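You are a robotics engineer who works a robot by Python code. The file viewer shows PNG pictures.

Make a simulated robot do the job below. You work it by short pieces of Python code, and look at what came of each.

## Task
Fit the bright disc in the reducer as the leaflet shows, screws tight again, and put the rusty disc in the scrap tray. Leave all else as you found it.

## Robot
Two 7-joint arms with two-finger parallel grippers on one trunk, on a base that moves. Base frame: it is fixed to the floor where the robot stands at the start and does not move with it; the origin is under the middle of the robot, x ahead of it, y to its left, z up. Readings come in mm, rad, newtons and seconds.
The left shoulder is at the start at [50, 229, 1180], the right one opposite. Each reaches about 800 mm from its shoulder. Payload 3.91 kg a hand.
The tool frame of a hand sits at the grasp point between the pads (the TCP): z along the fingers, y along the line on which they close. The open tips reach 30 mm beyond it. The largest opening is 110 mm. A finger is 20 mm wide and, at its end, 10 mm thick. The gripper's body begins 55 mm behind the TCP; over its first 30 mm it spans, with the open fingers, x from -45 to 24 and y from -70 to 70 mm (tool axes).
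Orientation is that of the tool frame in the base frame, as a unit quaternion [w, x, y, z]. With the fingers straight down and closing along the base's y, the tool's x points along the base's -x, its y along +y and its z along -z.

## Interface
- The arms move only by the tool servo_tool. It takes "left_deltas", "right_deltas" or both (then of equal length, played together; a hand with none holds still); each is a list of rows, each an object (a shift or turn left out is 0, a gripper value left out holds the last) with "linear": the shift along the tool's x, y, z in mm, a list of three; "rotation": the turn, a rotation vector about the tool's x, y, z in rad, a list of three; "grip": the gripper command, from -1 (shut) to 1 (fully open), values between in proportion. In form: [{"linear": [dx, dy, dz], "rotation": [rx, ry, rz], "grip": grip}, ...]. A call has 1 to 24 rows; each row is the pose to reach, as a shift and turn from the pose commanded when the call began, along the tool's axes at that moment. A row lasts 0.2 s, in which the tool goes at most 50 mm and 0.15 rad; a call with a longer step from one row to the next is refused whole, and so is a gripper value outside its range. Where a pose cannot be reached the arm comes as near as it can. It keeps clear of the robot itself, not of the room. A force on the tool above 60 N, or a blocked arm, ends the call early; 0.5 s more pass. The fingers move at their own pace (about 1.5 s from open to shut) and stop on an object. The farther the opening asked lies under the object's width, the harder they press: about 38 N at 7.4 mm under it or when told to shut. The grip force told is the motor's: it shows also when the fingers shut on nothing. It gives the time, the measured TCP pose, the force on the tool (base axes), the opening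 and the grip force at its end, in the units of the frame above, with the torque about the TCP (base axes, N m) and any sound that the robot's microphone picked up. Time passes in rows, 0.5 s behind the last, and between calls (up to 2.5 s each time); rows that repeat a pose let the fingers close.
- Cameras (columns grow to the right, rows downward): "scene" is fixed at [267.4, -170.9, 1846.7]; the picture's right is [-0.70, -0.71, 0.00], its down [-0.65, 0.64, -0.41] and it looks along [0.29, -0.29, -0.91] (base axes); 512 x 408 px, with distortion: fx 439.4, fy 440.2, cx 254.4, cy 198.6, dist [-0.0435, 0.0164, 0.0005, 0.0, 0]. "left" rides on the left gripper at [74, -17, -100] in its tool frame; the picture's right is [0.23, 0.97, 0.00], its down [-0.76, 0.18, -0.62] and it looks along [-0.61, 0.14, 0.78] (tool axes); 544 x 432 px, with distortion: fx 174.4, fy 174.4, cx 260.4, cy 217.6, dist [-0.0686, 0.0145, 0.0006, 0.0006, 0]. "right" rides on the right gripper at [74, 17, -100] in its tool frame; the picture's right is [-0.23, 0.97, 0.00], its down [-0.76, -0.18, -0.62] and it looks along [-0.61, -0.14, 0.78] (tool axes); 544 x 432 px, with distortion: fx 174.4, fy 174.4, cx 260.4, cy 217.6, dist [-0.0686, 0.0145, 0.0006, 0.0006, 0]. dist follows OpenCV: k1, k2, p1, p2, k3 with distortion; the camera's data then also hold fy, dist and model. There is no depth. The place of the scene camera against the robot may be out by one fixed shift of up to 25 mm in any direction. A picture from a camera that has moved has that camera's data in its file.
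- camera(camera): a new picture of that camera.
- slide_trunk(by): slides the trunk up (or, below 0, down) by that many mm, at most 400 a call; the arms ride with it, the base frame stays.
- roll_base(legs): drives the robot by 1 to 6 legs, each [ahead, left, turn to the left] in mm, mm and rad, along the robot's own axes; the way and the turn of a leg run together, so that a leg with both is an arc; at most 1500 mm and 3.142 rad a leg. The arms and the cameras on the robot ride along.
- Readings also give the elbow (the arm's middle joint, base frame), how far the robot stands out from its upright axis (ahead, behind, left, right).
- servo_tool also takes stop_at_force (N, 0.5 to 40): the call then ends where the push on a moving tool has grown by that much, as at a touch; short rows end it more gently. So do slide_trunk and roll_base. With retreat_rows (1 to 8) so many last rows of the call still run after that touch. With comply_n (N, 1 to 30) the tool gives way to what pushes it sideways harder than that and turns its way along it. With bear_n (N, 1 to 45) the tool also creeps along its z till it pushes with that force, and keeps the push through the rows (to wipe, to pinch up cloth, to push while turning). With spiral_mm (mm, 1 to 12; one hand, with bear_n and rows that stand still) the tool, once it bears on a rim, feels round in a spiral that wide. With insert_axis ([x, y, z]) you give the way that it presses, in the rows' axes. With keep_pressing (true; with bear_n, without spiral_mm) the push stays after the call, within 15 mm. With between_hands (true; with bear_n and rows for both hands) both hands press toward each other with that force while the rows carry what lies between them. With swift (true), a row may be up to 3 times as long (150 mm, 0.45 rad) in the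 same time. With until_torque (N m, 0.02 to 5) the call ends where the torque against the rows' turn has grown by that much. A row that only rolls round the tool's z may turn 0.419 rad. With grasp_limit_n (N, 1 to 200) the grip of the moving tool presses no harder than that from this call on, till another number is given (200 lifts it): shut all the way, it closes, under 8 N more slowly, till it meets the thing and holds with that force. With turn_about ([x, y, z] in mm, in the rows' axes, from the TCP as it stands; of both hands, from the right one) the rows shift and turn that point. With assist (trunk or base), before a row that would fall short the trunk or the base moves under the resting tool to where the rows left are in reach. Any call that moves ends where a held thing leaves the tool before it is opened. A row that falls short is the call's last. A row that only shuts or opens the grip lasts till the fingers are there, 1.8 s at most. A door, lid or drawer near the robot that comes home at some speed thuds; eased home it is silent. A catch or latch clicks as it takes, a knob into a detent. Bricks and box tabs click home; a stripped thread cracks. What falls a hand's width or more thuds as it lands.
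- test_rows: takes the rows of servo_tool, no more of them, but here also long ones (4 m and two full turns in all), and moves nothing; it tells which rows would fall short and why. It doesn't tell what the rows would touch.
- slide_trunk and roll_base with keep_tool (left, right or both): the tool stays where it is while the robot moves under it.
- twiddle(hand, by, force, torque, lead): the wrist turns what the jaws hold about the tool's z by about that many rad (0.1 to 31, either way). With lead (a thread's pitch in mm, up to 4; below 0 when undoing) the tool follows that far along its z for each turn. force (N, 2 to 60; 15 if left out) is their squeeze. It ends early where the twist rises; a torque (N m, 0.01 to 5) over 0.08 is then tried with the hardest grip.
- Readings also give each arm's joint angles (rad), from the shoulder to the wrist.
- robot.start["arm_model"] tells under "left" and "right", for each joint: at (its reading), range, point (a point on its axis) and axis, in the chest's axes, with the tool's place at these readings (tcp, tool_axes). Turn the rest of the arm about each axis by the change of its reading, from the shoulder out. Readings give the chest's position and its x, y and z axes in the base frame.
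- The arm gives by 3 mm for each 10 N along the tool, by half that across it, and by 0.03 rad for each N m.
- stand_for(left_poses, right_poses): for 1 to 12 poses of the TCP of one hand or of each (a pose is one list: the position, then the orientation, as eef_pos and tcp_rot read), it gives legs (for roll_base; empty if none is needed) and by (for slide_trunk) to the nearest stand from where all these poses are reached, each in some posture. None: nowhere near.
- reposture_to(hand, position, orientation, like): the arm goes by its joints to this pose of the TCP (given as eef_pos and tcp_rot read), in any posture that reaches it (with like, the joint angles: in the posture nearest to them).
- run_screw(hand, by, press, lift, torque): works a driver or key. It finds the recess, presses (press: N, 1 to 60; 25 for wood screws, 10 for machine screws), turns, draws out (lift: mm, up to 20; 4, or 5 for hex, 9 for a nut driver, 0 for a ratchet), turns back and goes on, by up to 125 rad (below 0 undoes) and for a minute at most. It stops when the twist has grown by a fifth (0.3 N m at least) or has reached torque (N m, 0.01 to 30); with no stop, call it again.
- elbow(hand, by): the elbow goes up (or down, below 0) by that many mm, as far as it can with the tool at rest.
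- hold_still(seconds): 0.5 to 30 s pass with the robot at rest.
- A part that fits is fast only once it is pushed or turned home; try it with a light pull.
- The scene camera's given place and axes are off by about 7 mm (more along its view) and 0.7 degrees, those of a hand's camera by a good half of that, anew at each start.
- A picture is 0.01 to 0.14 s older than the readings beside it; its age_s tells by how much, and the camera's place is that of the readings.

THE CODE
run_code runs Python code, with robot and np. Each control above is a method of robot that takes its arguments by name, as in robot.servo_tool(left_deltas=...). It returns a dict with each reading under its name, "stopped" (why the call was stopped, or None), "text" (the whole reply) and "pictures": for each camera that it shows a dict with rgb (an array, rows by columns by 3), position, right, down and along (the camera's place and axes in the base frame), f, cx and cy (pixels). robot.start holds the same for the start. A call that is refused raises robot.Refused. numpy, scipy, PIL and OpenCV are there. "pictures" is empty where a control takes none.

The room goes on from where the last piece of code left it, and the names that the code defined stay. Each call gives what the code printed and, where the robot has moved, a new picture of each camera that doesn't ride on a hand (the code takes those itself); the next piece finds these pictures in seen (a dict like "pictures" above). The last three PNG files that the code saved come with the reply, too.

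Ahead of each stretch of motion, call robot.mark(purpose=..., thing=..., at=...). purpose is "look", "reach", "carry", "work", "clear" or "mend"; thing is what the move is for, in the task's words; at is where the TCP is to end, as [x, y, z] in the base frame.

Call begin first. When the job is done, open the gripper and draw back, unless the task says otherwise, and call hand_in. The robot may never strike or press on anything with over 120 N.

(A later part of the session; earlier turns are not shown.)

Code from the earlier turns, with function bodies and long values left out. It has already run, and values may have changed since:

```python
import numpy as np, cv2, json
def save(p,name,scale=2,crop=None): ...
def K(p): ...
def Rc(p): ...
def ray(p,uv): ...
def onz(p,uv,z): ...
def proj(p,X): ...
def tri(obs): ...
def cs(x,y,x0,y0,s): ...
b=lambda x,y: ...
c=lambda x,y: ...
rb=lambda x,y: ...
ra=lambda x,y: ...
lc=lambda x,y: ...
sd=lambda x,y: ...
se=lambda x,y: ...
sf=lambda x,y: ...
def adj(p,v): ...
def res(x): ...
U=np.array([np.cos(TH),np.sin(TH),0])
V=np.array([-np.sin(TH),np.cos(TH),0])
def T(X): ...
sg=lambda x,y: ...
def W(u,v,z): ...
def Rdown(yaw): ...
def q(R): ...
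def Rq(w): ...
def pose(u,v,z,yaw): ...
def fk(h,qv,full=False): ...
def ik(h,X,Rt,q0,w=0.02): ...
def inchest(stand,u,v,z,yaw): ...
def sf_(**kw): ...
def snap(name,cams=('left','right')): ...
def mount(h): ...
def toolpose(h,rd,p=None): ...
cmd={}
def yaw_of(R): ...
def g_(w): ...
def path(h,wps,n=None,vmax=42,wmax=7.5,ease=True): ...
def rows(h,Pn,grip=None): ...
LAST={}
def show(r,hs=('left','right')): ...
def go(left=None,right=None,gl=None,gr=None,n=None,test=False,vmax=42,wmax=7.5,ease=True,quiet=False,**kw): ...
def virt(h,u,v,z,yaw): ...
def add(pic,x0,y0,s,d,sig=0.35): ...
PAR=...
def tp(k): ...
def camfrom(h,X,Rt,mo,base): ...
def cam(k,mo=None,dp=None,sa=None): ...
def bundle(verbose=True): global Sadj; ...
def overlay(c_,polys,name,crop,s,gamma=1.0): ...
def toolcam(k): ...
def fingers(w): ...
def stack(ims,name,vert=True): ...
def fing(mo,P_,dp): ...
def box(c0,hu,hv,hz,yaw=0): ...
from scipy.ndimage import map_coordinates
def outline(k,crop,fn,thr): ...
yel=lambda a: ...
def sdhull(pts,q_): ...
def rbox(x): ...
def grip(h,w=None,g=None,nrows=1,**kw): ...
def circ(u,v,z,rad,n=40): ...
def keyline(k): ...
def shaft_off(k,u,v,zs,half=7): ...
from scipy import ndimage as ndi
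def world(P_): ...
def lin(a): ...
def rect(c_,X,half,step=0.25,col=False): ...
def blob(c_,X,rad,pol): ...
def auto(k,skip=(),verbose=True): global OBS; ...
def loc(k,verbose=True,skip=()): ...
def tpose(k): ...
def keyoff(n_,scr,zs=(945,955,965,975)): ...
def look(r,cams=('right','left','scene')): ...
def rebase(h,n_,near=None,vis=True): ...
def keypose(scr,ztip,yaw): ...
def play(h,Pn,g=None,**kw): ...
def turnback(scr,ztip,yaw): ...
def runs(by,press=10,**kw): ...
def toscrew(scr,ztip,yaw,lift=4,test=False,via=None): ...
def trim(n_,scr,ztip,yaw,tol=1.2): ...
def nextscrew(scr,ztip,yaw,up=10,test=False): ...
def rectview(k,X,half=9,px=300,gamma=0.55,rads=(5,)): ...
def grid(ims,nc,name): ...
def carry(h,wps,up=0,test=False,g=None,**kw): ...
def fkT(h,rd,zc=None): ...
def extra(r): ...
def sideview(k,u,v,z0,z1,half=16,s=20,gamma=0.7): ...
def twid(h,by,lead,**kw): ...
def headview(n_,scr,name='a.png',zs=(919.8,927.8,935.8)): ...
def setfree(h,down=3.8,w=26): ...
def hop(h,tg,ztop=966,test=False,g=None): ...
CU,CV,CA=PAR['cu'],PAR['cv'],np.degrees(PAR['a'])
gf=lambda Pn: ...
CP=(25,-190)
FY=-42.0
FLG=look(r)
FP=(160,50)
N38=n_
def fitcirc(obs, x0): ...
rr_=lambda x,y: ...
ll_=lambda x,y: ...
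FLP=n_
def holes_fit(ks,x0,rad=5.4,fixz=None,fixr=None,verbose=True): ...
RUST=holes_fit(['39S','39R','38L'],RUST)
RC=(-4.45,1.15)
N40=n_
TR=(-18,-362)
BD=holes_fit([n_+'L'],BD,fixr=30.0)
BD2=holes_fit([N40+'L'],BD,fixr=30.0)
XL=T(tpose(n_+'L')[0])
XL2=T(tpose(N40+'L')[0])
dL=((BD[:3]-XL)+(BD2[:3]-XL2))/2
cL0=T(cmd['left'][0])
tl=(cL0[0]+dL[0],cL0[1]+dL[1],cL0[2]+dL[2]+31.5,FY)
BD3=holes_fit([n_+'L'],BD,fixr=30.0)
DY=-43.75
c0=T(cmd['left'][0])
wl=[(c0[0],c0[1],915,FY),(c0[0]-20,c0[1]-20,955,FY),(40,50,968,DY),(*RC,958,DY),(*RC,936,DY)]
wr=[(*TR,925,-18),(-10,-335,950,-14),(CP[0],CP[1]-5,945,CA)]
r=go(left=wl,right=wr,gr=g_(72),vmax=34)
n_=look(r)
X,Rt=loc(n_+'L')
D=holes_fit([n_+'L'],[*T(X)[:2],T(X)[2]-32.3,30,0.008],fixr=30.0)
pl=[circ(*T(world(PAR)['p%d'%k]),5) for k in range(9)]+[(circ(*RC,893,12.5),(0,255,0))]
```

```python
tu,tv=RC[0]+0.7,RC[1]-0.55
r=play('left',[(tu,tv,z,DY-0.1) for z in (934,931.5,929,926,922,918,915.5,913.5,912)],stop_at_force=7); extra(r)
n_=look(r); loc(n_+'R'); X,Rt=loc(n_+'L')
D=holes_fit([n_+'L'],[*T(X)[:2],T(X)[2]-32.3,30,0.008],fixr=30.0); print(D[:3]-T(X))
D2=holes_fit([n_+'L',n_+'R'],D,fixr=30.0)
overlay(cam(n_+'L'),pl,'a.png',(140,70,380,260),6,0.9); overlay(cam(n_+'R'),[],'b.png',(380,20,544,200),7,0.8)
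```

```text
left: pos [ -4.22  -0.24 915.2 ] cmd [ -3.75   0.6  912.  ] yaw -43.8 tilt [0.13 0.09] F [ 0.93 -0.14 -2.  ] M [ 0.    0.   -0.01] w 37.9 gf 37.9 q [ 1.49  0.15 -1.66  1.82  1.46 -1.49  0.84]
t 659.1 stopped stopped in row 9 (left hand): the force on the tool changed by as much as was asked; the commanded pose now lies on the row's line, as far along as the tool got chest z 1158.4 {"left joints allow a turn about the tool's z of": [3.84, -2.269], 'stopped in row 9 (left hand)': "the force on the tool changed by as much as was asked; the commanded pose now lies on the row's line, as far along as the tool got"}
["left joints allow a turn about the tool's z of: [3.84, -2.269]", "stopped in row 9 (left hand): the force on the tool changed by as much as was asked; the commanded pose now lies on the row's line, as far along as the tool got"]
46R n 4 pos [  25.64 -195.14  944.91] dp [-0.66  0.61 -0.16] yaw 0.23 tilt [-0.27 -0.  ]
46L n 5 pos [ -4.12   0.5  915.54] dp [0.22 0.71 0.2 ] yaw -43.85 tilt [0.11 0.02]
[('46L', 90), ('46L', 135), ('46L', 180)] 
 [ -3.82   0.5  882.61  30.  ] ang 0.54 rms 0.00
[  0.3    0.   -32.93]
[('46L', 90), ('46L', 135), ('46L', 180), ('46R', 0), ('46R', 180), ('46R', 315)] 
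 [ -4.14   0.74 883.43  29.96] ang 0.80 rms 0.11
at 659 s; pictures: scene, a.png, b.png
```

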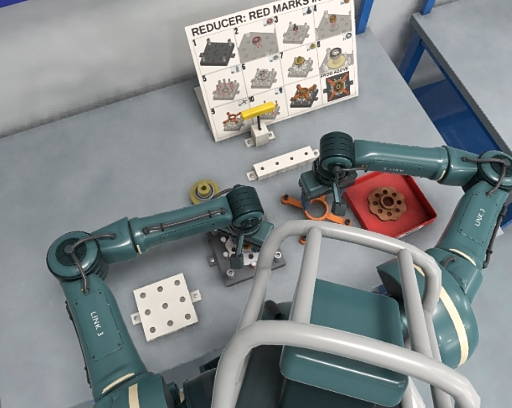

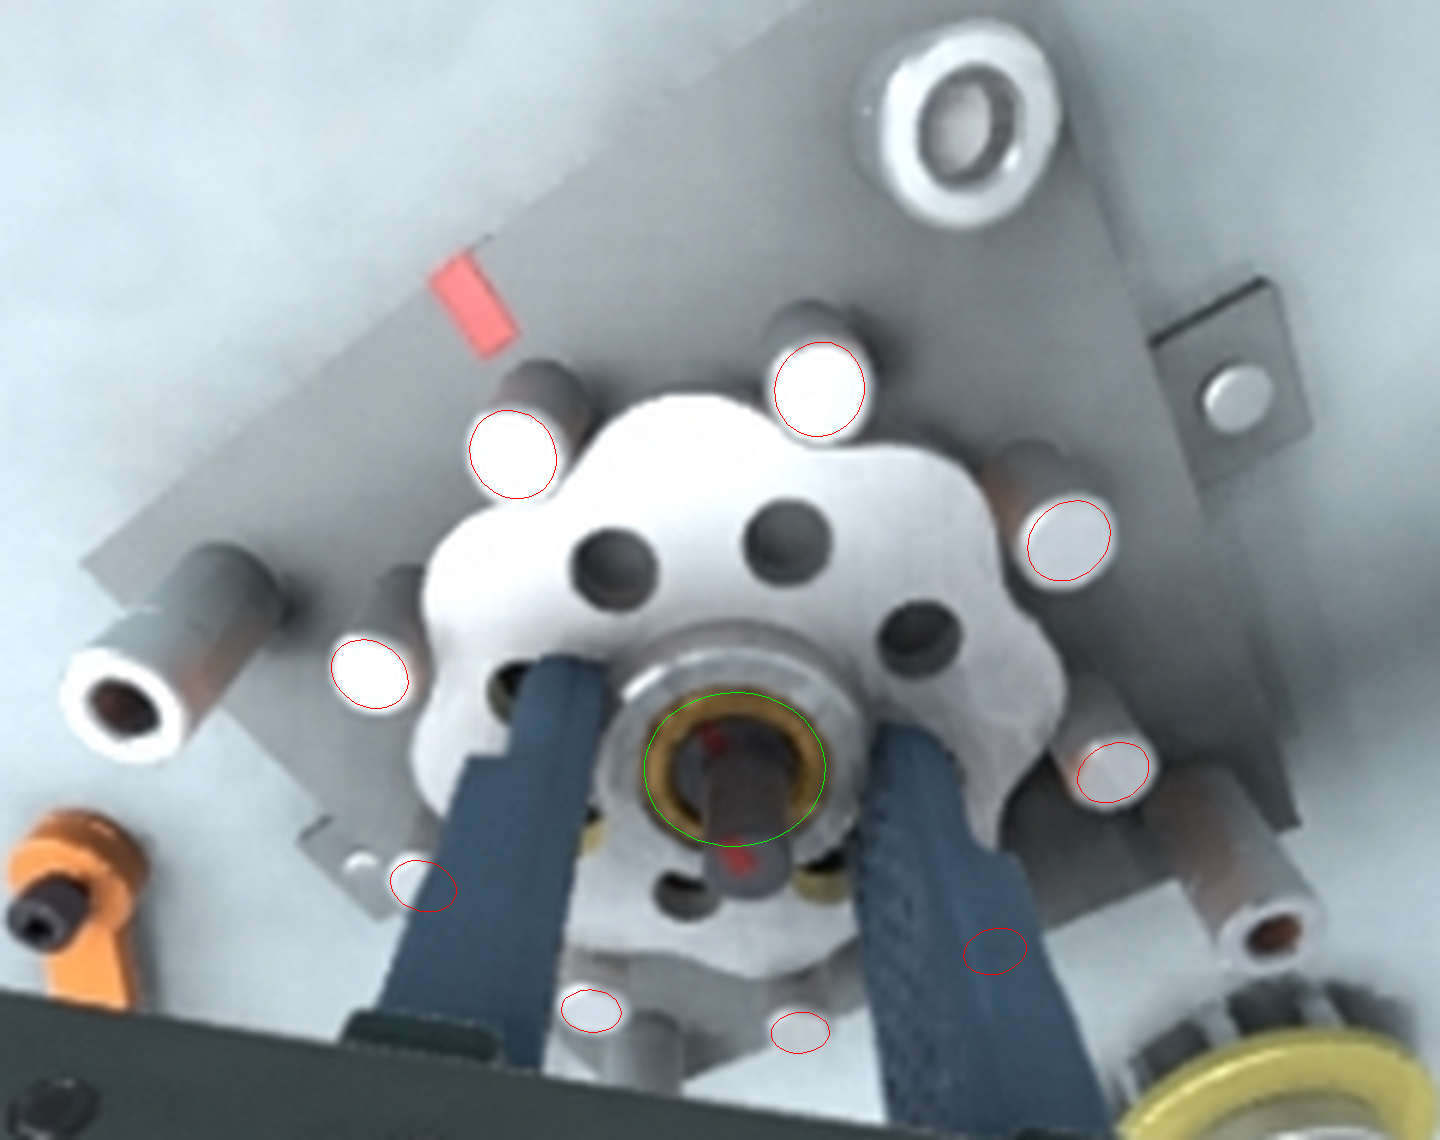

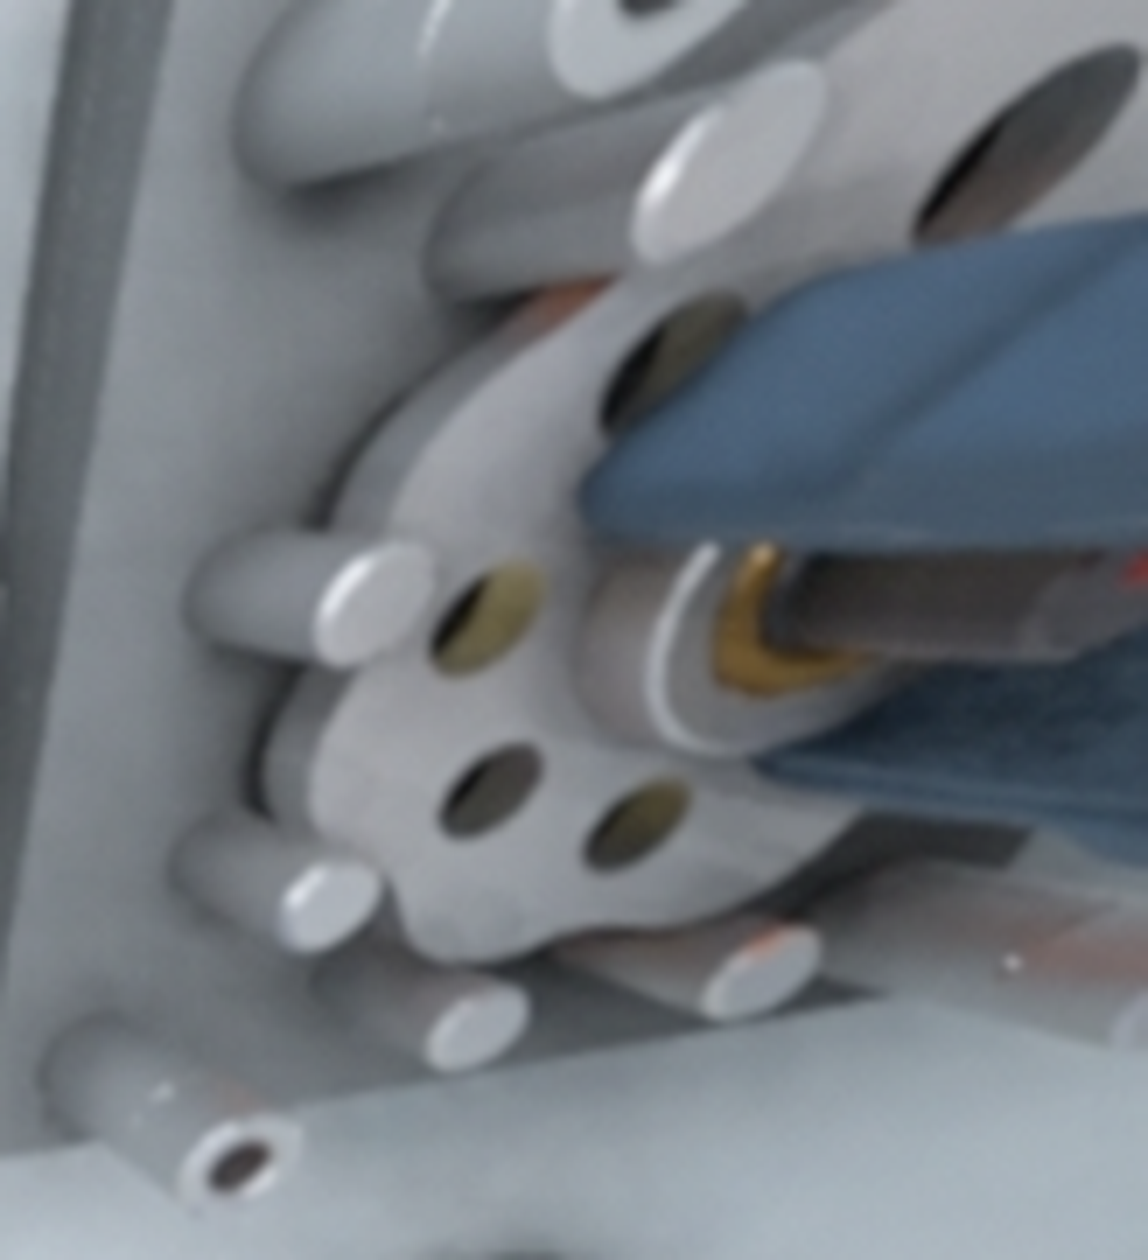

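```python
robot.mark(purpose='work',thing='bright disc: press home',at=[float(a) for a in W(*RC,914)])
r=robot.servo_tool(left_deltas=[dict(linear=[0,0,d]) for d in (2,3.5,4.5,4.5)]); show(r,('left',))
robot.mark(purpose='clear',thing='bright disc',at=[float(a) for a in W(*RC,955)])
r=robot.servo_tool(left_deltas=[dict(linear=[0,0,-2.5]),dict(linear=[0,0,-4.5]),dict(linear=[0,0,-4.5]),dict(linear=[0,0,-4.5],grip=g_(50))]); show(r,('left',))
cmd['left']=(W(tu,tv,915.3),Rdown(DY-0.1))
XF,RF=tpose(FLP+'L'); print(T(XF))
wl=[(tu,tv,945,DY),(tu+15,tv+5,958,DY),(145,45,950,FY),(*FP,935,FY),(*FP,916,FY)]
robot.mark(purpose='reach',thing='yellow output hub',at=[float(a) for a in W(*FP,916)])
r=go(left=wl,vmax=32)
n_=look(r); loc(n_+'R'); X,Rt=loc(n_+'L')
D2=holes_fit([n_+'S',n_+'R'],D,fixr=30.0); DISC=D2
stack([overlay(cam(n_+'L'),[],None,(200,120,330,240),7,0.9),overlay(cam(FLP+'L'),[],None,(200,120,330,240),7,0.9)],'a.png',False); overlay(cam(n_+'R'),[],'b.png',(380,20,544,260),6,0.8)
```

```text
left: pos [ -4.22  -0.24 915.2 ] cmd [ -3.75   0.6  912.  ] yaw -43.8 tilt [0.13 0.09] F [-1.09  1.27  6.5 ] M [0.03 0.08 0.  ] w 37.9 gf 38.6 q [ 1.49  0.15 -1.66  1.82  1.46 -1.49  0.84]
t 659.9 stopped None chest z 1159.5 {"left joints allow a turn about the tool's z of": [3.84, -2.269]}
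left: pos [ -4.09  -0.29 915.3 ] cmd [ -3.75   0.6  912.  ] yaw -43.8 tilt [0.02 0.11] F [-0.39  0.16 -0.8 ] M [-0.01  0.03  0.02] w 49.6 gf 0.1 q [ 1.49  0.15 -1.66  1.82  1.46 -1.49  0.84]
t 661.0 stopped None chest z 1159.4 {'left_mean force': [-0.19, -0.09, -0.9], 'right_mean force': [0.25, 0.05, -0.03], "left joints allow a turn about the tool's z of": [3.84, -2.269]}
[159.84  49.38 915.12]
left: pos [159.77  49.87 915.6 ] cmd [160.  50. 916.] yaw -42.0 tilt [ 0.09 -0.13] F [ 0.17 -0.14  0.3 ] M [ 0.    0.02 -0.01] w 49.6 gf 0.1 q [ 1.49  0.14 -1.62  1.22  1.52 -1.48  0.29]
t 663.2 stopped None chest z 1159.3 {"left joints allow a turn about the tool's z of": [3.142, -2.618]}
47R n 0 pos [  25.98 -194.76  945.54] dp [0. 0. 0.] yaw 0.23 tilt [-0.24 -0.  ]
47L n 1 pos [159.34  50.17 916.02] dp [-0.27  0.21  0.04] yaw -42.01 tilt [ 0.03 -0.15]
[('47S', 0), ('47S', 45), ('47S', 90), ('47S', 135), ('47S', 180), ('47S', 225), ('47S', 270), ('47S', 315), ('47R', 0), ('47R', 180), ('47R', 225), ('47R', 270), ('47R', 315)] 
 [ -3.92   0.86 883.93  29.97] ang 0.86 rms 0.19
at 663 s; pictures: scene, a.png, b.png
```

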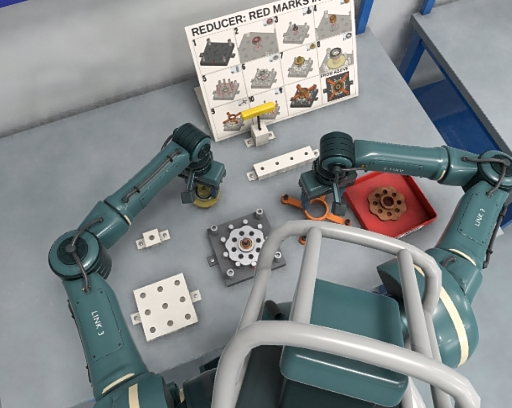

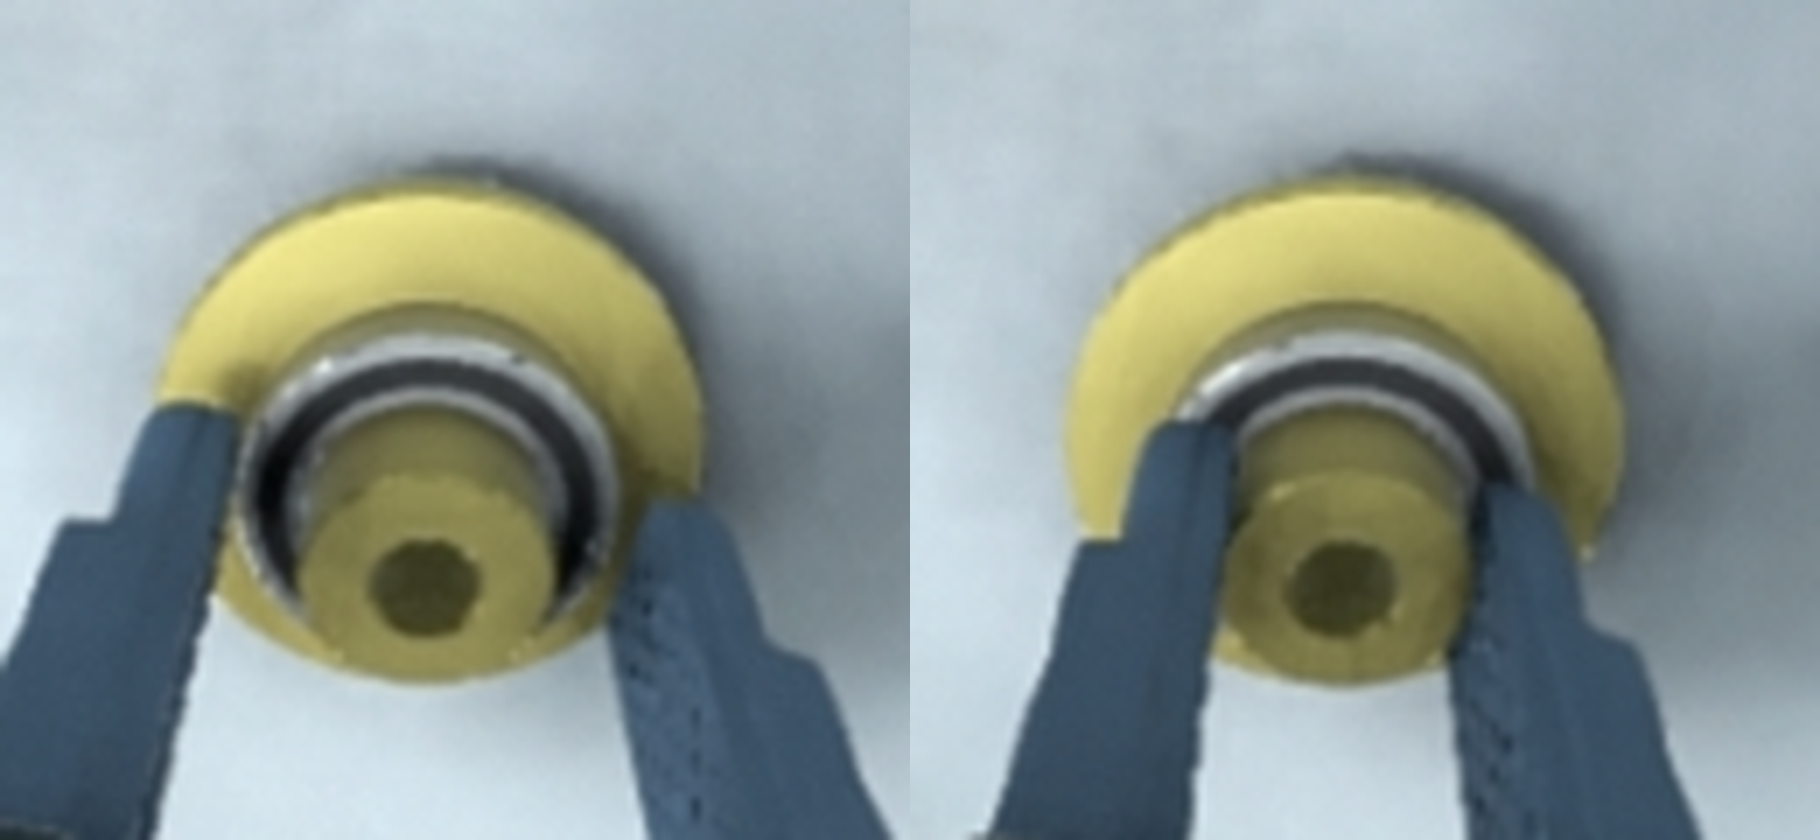

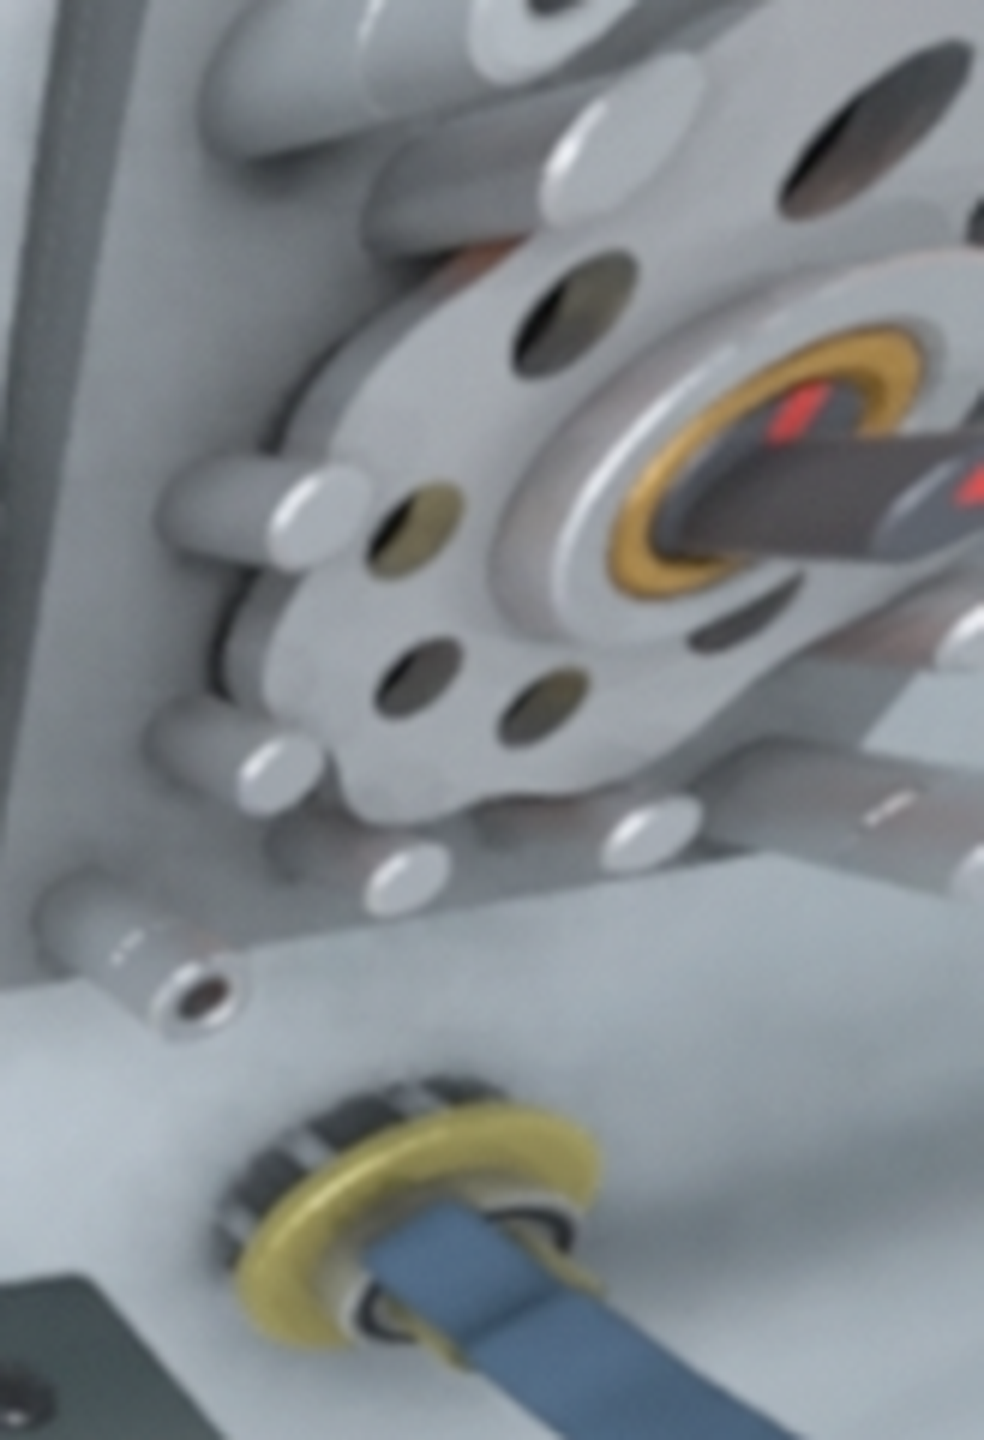

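```python
r=grip('left',g=-1)
m_=look(r,('left',))
robot.mark(purpose='carry',thing='yellow output hub onto the shaft',at=[float(a) for a in W(CU,CV,943.5)])
wl=[(*FP,945,FY),(140,44,988,FY),(CU+20,CV+6,1000,FY+0.2),(CU,CV,988,FY+0.2),(CU,CV,967,FY+0.2)]
r=go(left=wl,vmax=34)
n_=look(r); loc(n_+'R'); X,Rt=loc(n_+'L')
def hubin(k):
    c_=toolcam(k); c2=cam(k); X,Rt=tpose(k); out=[]
    o=blob(c2,X+Rt@[0,0,16.7],6.0,-1)
    return None if o is None else Rt.T@(o[1][0]*U+o[1][1]*V)
for k in [FLG,N38,FLP,m_,n_]: print(k,hubin(k+'L'))
stack([overlay(cam(n_+'L'),[],None,(200,120,330,240),7,0.9),overlay(cam(N38+'L'),[],None,(200,120,330,240),7,0.9)],'a.png',False)
zt=T(X)[2]-65.5
pl=[np.array([W(T(X)[0]+30*np.cos(a),T(X)[1]+30*np.sin(a),z) for z in (zt,zt+14)]) for a in np.radians([0.7,180.7,270.7])]
overlay(cam(n_+'R'),pl,'b.png',(400,40,544,190),8,0.7)
```

```text
left: pos [159.57  49.57 915.6 ] cmd [160.  50. 916.] yaw -42.0 tilt [ 0.19 -0.26] F [-0.65 -1.26  0.2 ] M [ 0.04 -0.01 -0.02] w 28.8 gf 38.0 q [ 1.49  0.14 -1.62  1.22  1.52 -1.48  0.29]
t 664.0 stopped None chest z 1159.2 {'left_mean force': [-0.17, -0.19, 0.25], 'right_mean force': [-0.05, 0.08, 0.19], "left joints allow a turn about the tool's z of": [3.142, -2.618]}
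left: pos [ -2.66   1.96 966.8 ] cmd [ -1.92   1.19 967.  ] yaw -41.9 tilt [ 0.08 -0.24] F [ 0.84 -0.18 -3.7 ] M [0.01 0.04 0.02] w 28.8 gf 37.6 q [ 1.57  0.16 -1.57  1.83  1.57 -1.56  0.87]
t 666.2 stopped None chest z 1155.4 {"left joints allow a turn about the tool's z of": [3.84, -2.094]}
49R n 3 pos [  25.8  -195.29  944.98] dp [-0.6   0.54  0.1 ] yaw 0.22 tilt [-0.27 -0.01]
49L n 7 pos [ -2.38   1.57 966.69] dp [0.4  0.16 0.21] yaw -42.01 tilt [ 0.05 -0.18]
37 [-0.84  0.17 -0.  ]
38 [-0.94  0.28 -0.  ]
39 [-0.96 -0.19  0.  ]
48 [-0.92 -0.35  0.  ]
49 [-0.72 -0.02  0.  ]
at 666 s; pictures: scene, a.png, b.png
```

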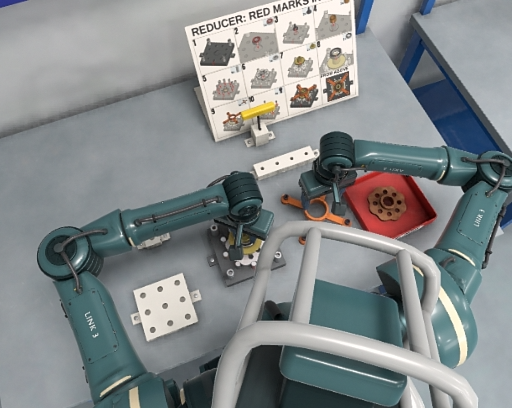

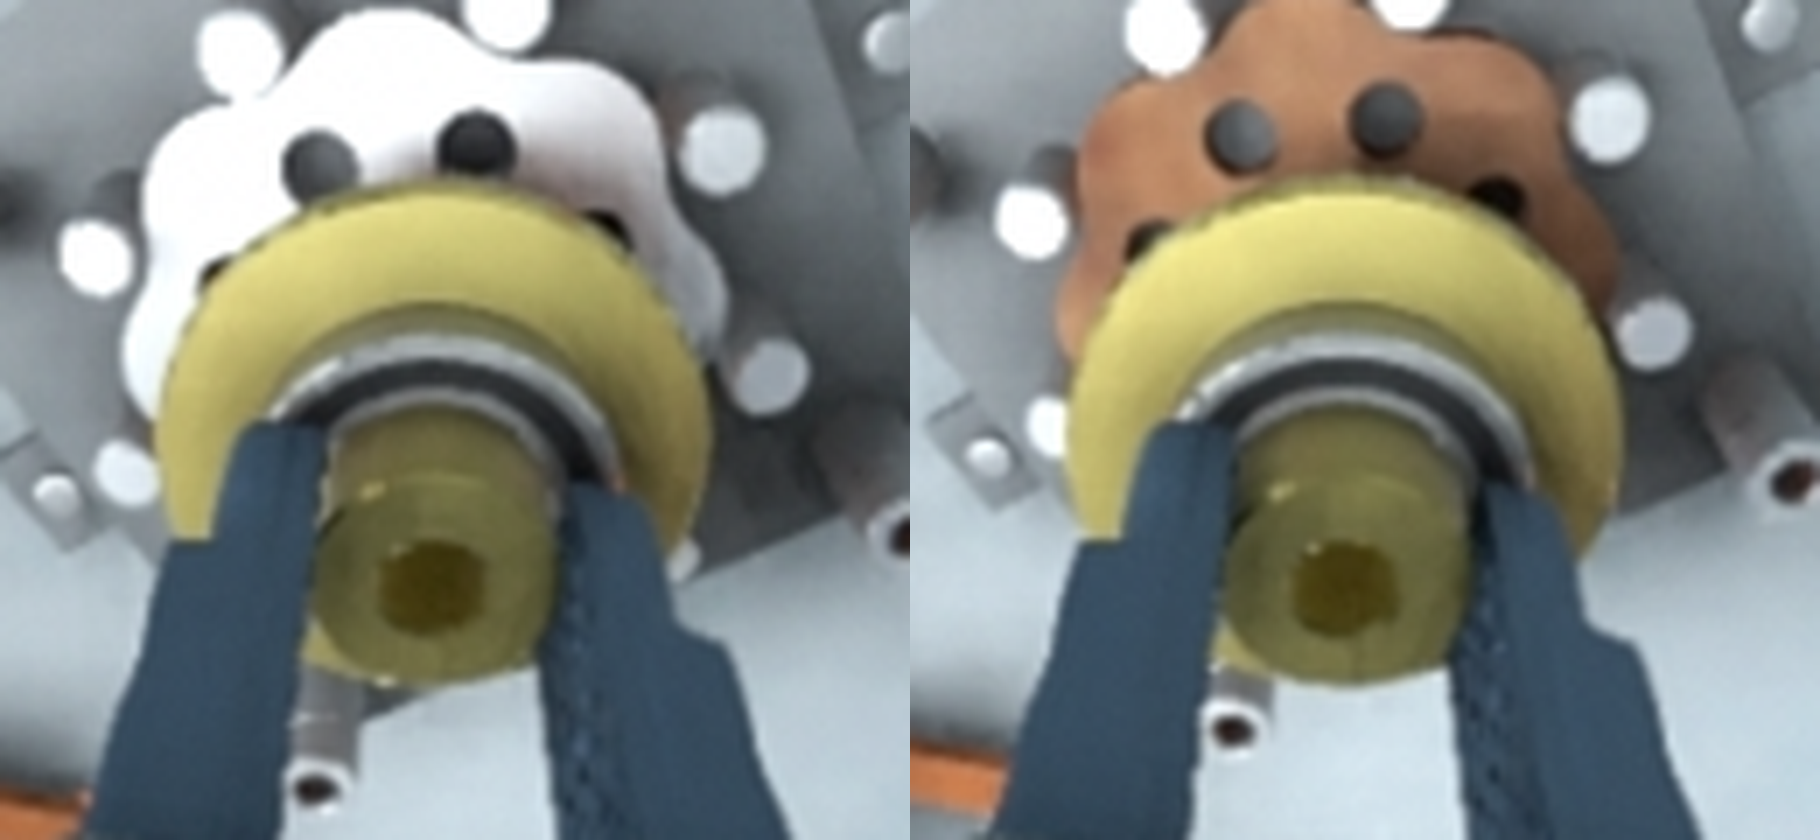

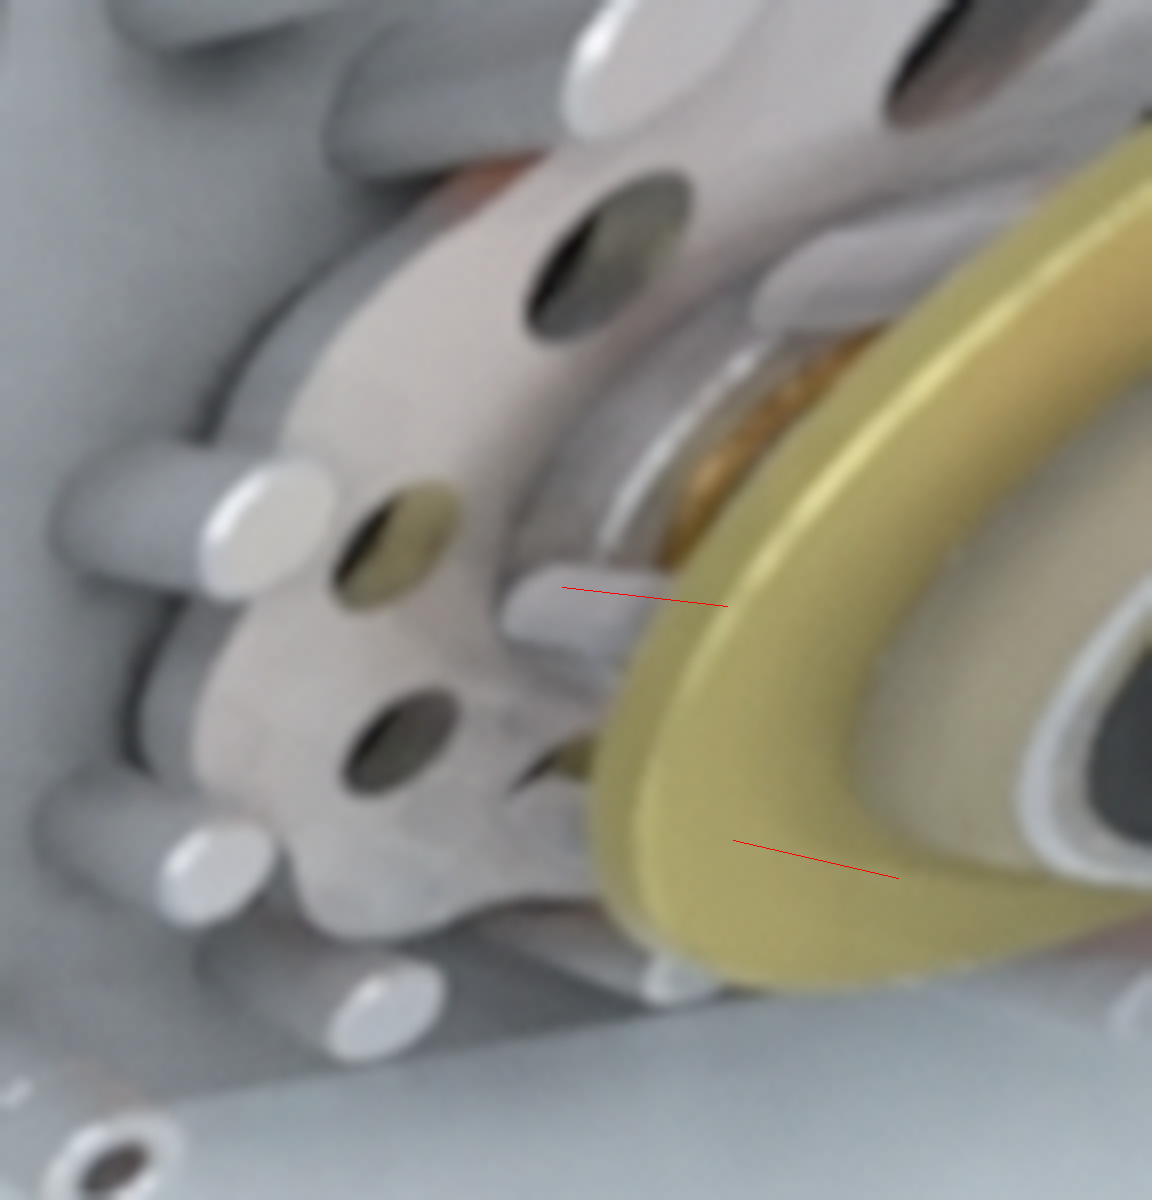

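```python
ims=[]
for k,crop in [(N38,(440,50,544,160)),(n_,(440,45,544,155))]:
    X,Rt=tpose(k+'L'); c0=T(X+Rt@[-0.7,0,55]); zt=T(X)[2]-65.5
    pl=[]
    for a in np.radians([225.6,270.6,315.6]):
        pl+=[np.array([W(c0[0]+30*np.cos(a),c0[1]+30*np.sin(a),z) for z in (zt,zt+14)]),(circ(c0[0]+30*np.cos(a),c0[1]+30*np.sin(a),zt,3),(0,255,0))]
    pl+=[(circ(c0[0],c0[1],zt+22,37),(0,0,255))]
    ims.append(overlay(cam(k+'R'),pl,None,crop,9,0.8))
stack(ims,'a.png',False)
```

```text
at 666 s; pictures: a.png
```

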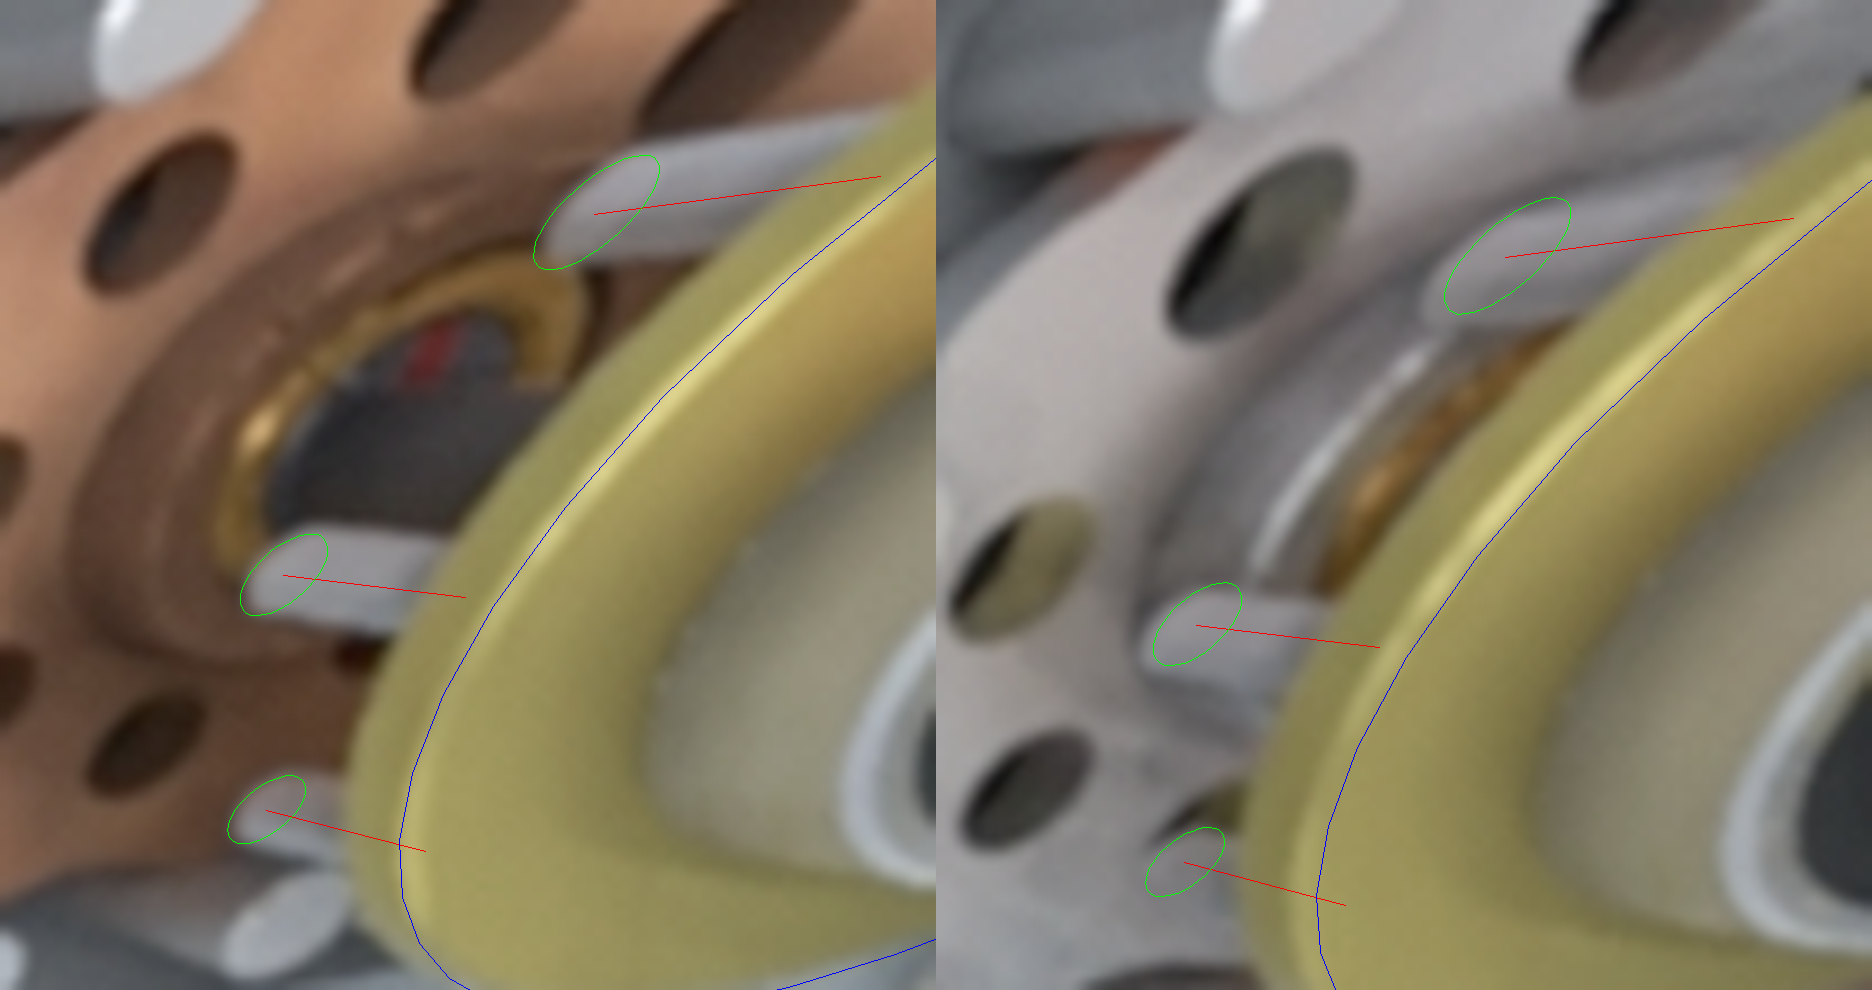

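```python
def lateral(k,u,v,zs,half=6,n=97):
    c_=cam(k); d=W(u,v,0)-c_['position']; d[2]=0; d/=np.linalg.norm(d); nrm=np.array([d[1],-d[0],0]); ts=np.linspace(-half,half,n); a=lin(c_['rgb'])
    pr=np.mean([np.stack([map_coordinates(a[...,i],proj(c_,W(u,v,z)+ts[:,None]*nrm)[:,::-1].T,order=3) for i in range(3)],1) for z in zs],0)
    g=np.linalg.norm(np.gradient(ndi.gaussian_filter1d(pr,1.5,axis=0),axis=0),axis=1)
    l=np.argmax(np.where((ts>-5)&(ts<-1.2),g,0)); r_=np.argmax(np.where((ts>1.2)&(ts<5),g,0))
    return round(ts[l],2),round(ts[r_],2),'mid %.2f'%((ts[l]+ts[r_])/2),np.round([nrm@U,nrm@V],2)
for k in [N38,n_]:
    X,Rt=tpose(k+'L'); c0=T(X+Rt@[-0.7,0,55]); zt=T(X)[2]-65.5; print(k,c0)
    for a in (225.6,270.6,315.6): print('  ',a,lateral(k+'R',c0[0]+30*np.cos(np.radians(a)),c0[1]+30*np.sin(np.radians(a)),[zt+3,zt+4,zt+5,zt+6]))
    Dk=DISC if k==n_ else RUST
    for a in (180,225,270,315):
        o=blob(cam(k+'R'),W(Dk[0]+30*np.cos(Dk[4]+np.radians(a)),Dk[1]+30*np.sin(Dk[4]+np.radians(a)),883.8),5.4,-1); print('   hole',a,None if o is None else (o[1],o[2]))
    auto(k+'R')
```

```text
38 [ -2.02   0.91 929.16]
   225.6 (np.float64(-3.5), np.float64(2.75), 'mid -0.38', array([ 0.99, -0.16]))
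   270.6 (np.float64(-3.62), np.float64(2.62), 'mid -0.50', array([ 0.95, -0.3 ]))
   315.6 (np.float64(-3.38), np.float64(2.62), 'mid -0.38', array([ 0.92, -0.39]))
   hole 180 (array([0.12, 0.05]), array([5.8 , 5.98]))
   hole 225 (array([0.05, 0.12]), array([5.83, 5.84]))
   hole 270 (array([0.02, 0.11]), array([5.55, 5.88]))
   hole 315 (array([-0.24,  0.38]), array([5.13, 5.61]))
38R {'p4': [0.2, 0.1], 'p5': [0.0, -0.1], 'p6': [-0.2, -0.1], 'p7': [-0.3, -0.0], 'p8': [0.2, 0.2]}
49 [ -1.81   0.93 911.7 ]
   225.6 (np.float64(-2.62), np.float64(3.88), 'mid 0.62', array([ 0.99, -0.16]))
   270.6 (np.float64(-2.38), np.float64(3.62), 'mid 0.62', array([ 0.95, -0.3 ]))
   315.6 (np.float64(-2.38), np.float64(2.88), 'mid 0.25', array([ 0.92, -0.4 ]))
   hole 180 (array([-0.07, -0.61]), array([5.45, 5.79]))
   hole 225 None
   hole 270 (array([-0.12, -0.26]), array([5.27, 6.31]))
   hole 315 (array([-0.53, -0.55]), array([5.44, 5.69]))
49R {'p5': [-0.0, -0.1], 'p6': [0.0, 0.0], 'p7': [0.0, 0.1]}
at 666 s; pictures: none, as the robot has not moved
```

```python
FY2=FY+0.2-1.2
r=play('left',[(CU,CV+0.1,z,FY2) for z in (965,962.5,960,956,952,949,946,943.5,941.5,940)],stop_at_force=7); extra(r)
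n_=look(r); loc(n_+'R'); X,Rt=loc(n_+'L')
pl=[(circ(CU,CV,z,rr),col) for z,rr,col in [(926.7,15,(255,0,0))]]
overlay(cam(n_+'L'),pl,'a.png',(140,70,380,260),6,0.9); overlay(cam(n_+'R'),[],'b.png',(400,40,544,190),8,0.7)
```

```text
left: pos [ -2.53   2.67 944.6 ] cmd [ -1.92   1.29 940.  ] yaw -43.0 tilt [ 0.07 -0.25] F [-0.26  0.1  -3.  ] M [-0.03  0.01 -0.03] w 28.8 gf 37.6 q [ 1.54  0.16 -1.61  1.83  1.52 -1.53  0.85]
t 669.0 stopped stopped in row 10 (left hand): the force on the tool changed by as much as was asked; the commanded pose now lies on the row's line, as far along as the tool got chest z 1155.4 {"left joints allow a turn about the tool's z of": [3.84, -2.094], 'stopped in row 10 (left hand)': "the force on the tool changed by as much as was asked; the commanded pose now lies on the row's line, as far along as the tool got"}
["left joints allow a turn about the tool's z of: [3.84, -2.094]", "stopped in row 10 (left hand): the force on the tool changed by as much as was asked; the commanded pose now lies on the row's line, as far along as the tool got"]
50R n 2 pos [  25.57 -195.23  944.84] dp [-0.6   0.51 -0.07] yaw 0.22 tilt [-0.31  0.  ]
50L n 7 pos [ -2.58   2.11 943.89] dp [-0.43  0.58 -0.5 ] yaw -43.01 tilt [ 0.06 -0.19]
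at 669 s; pictures: scene, a.png, b.png
```

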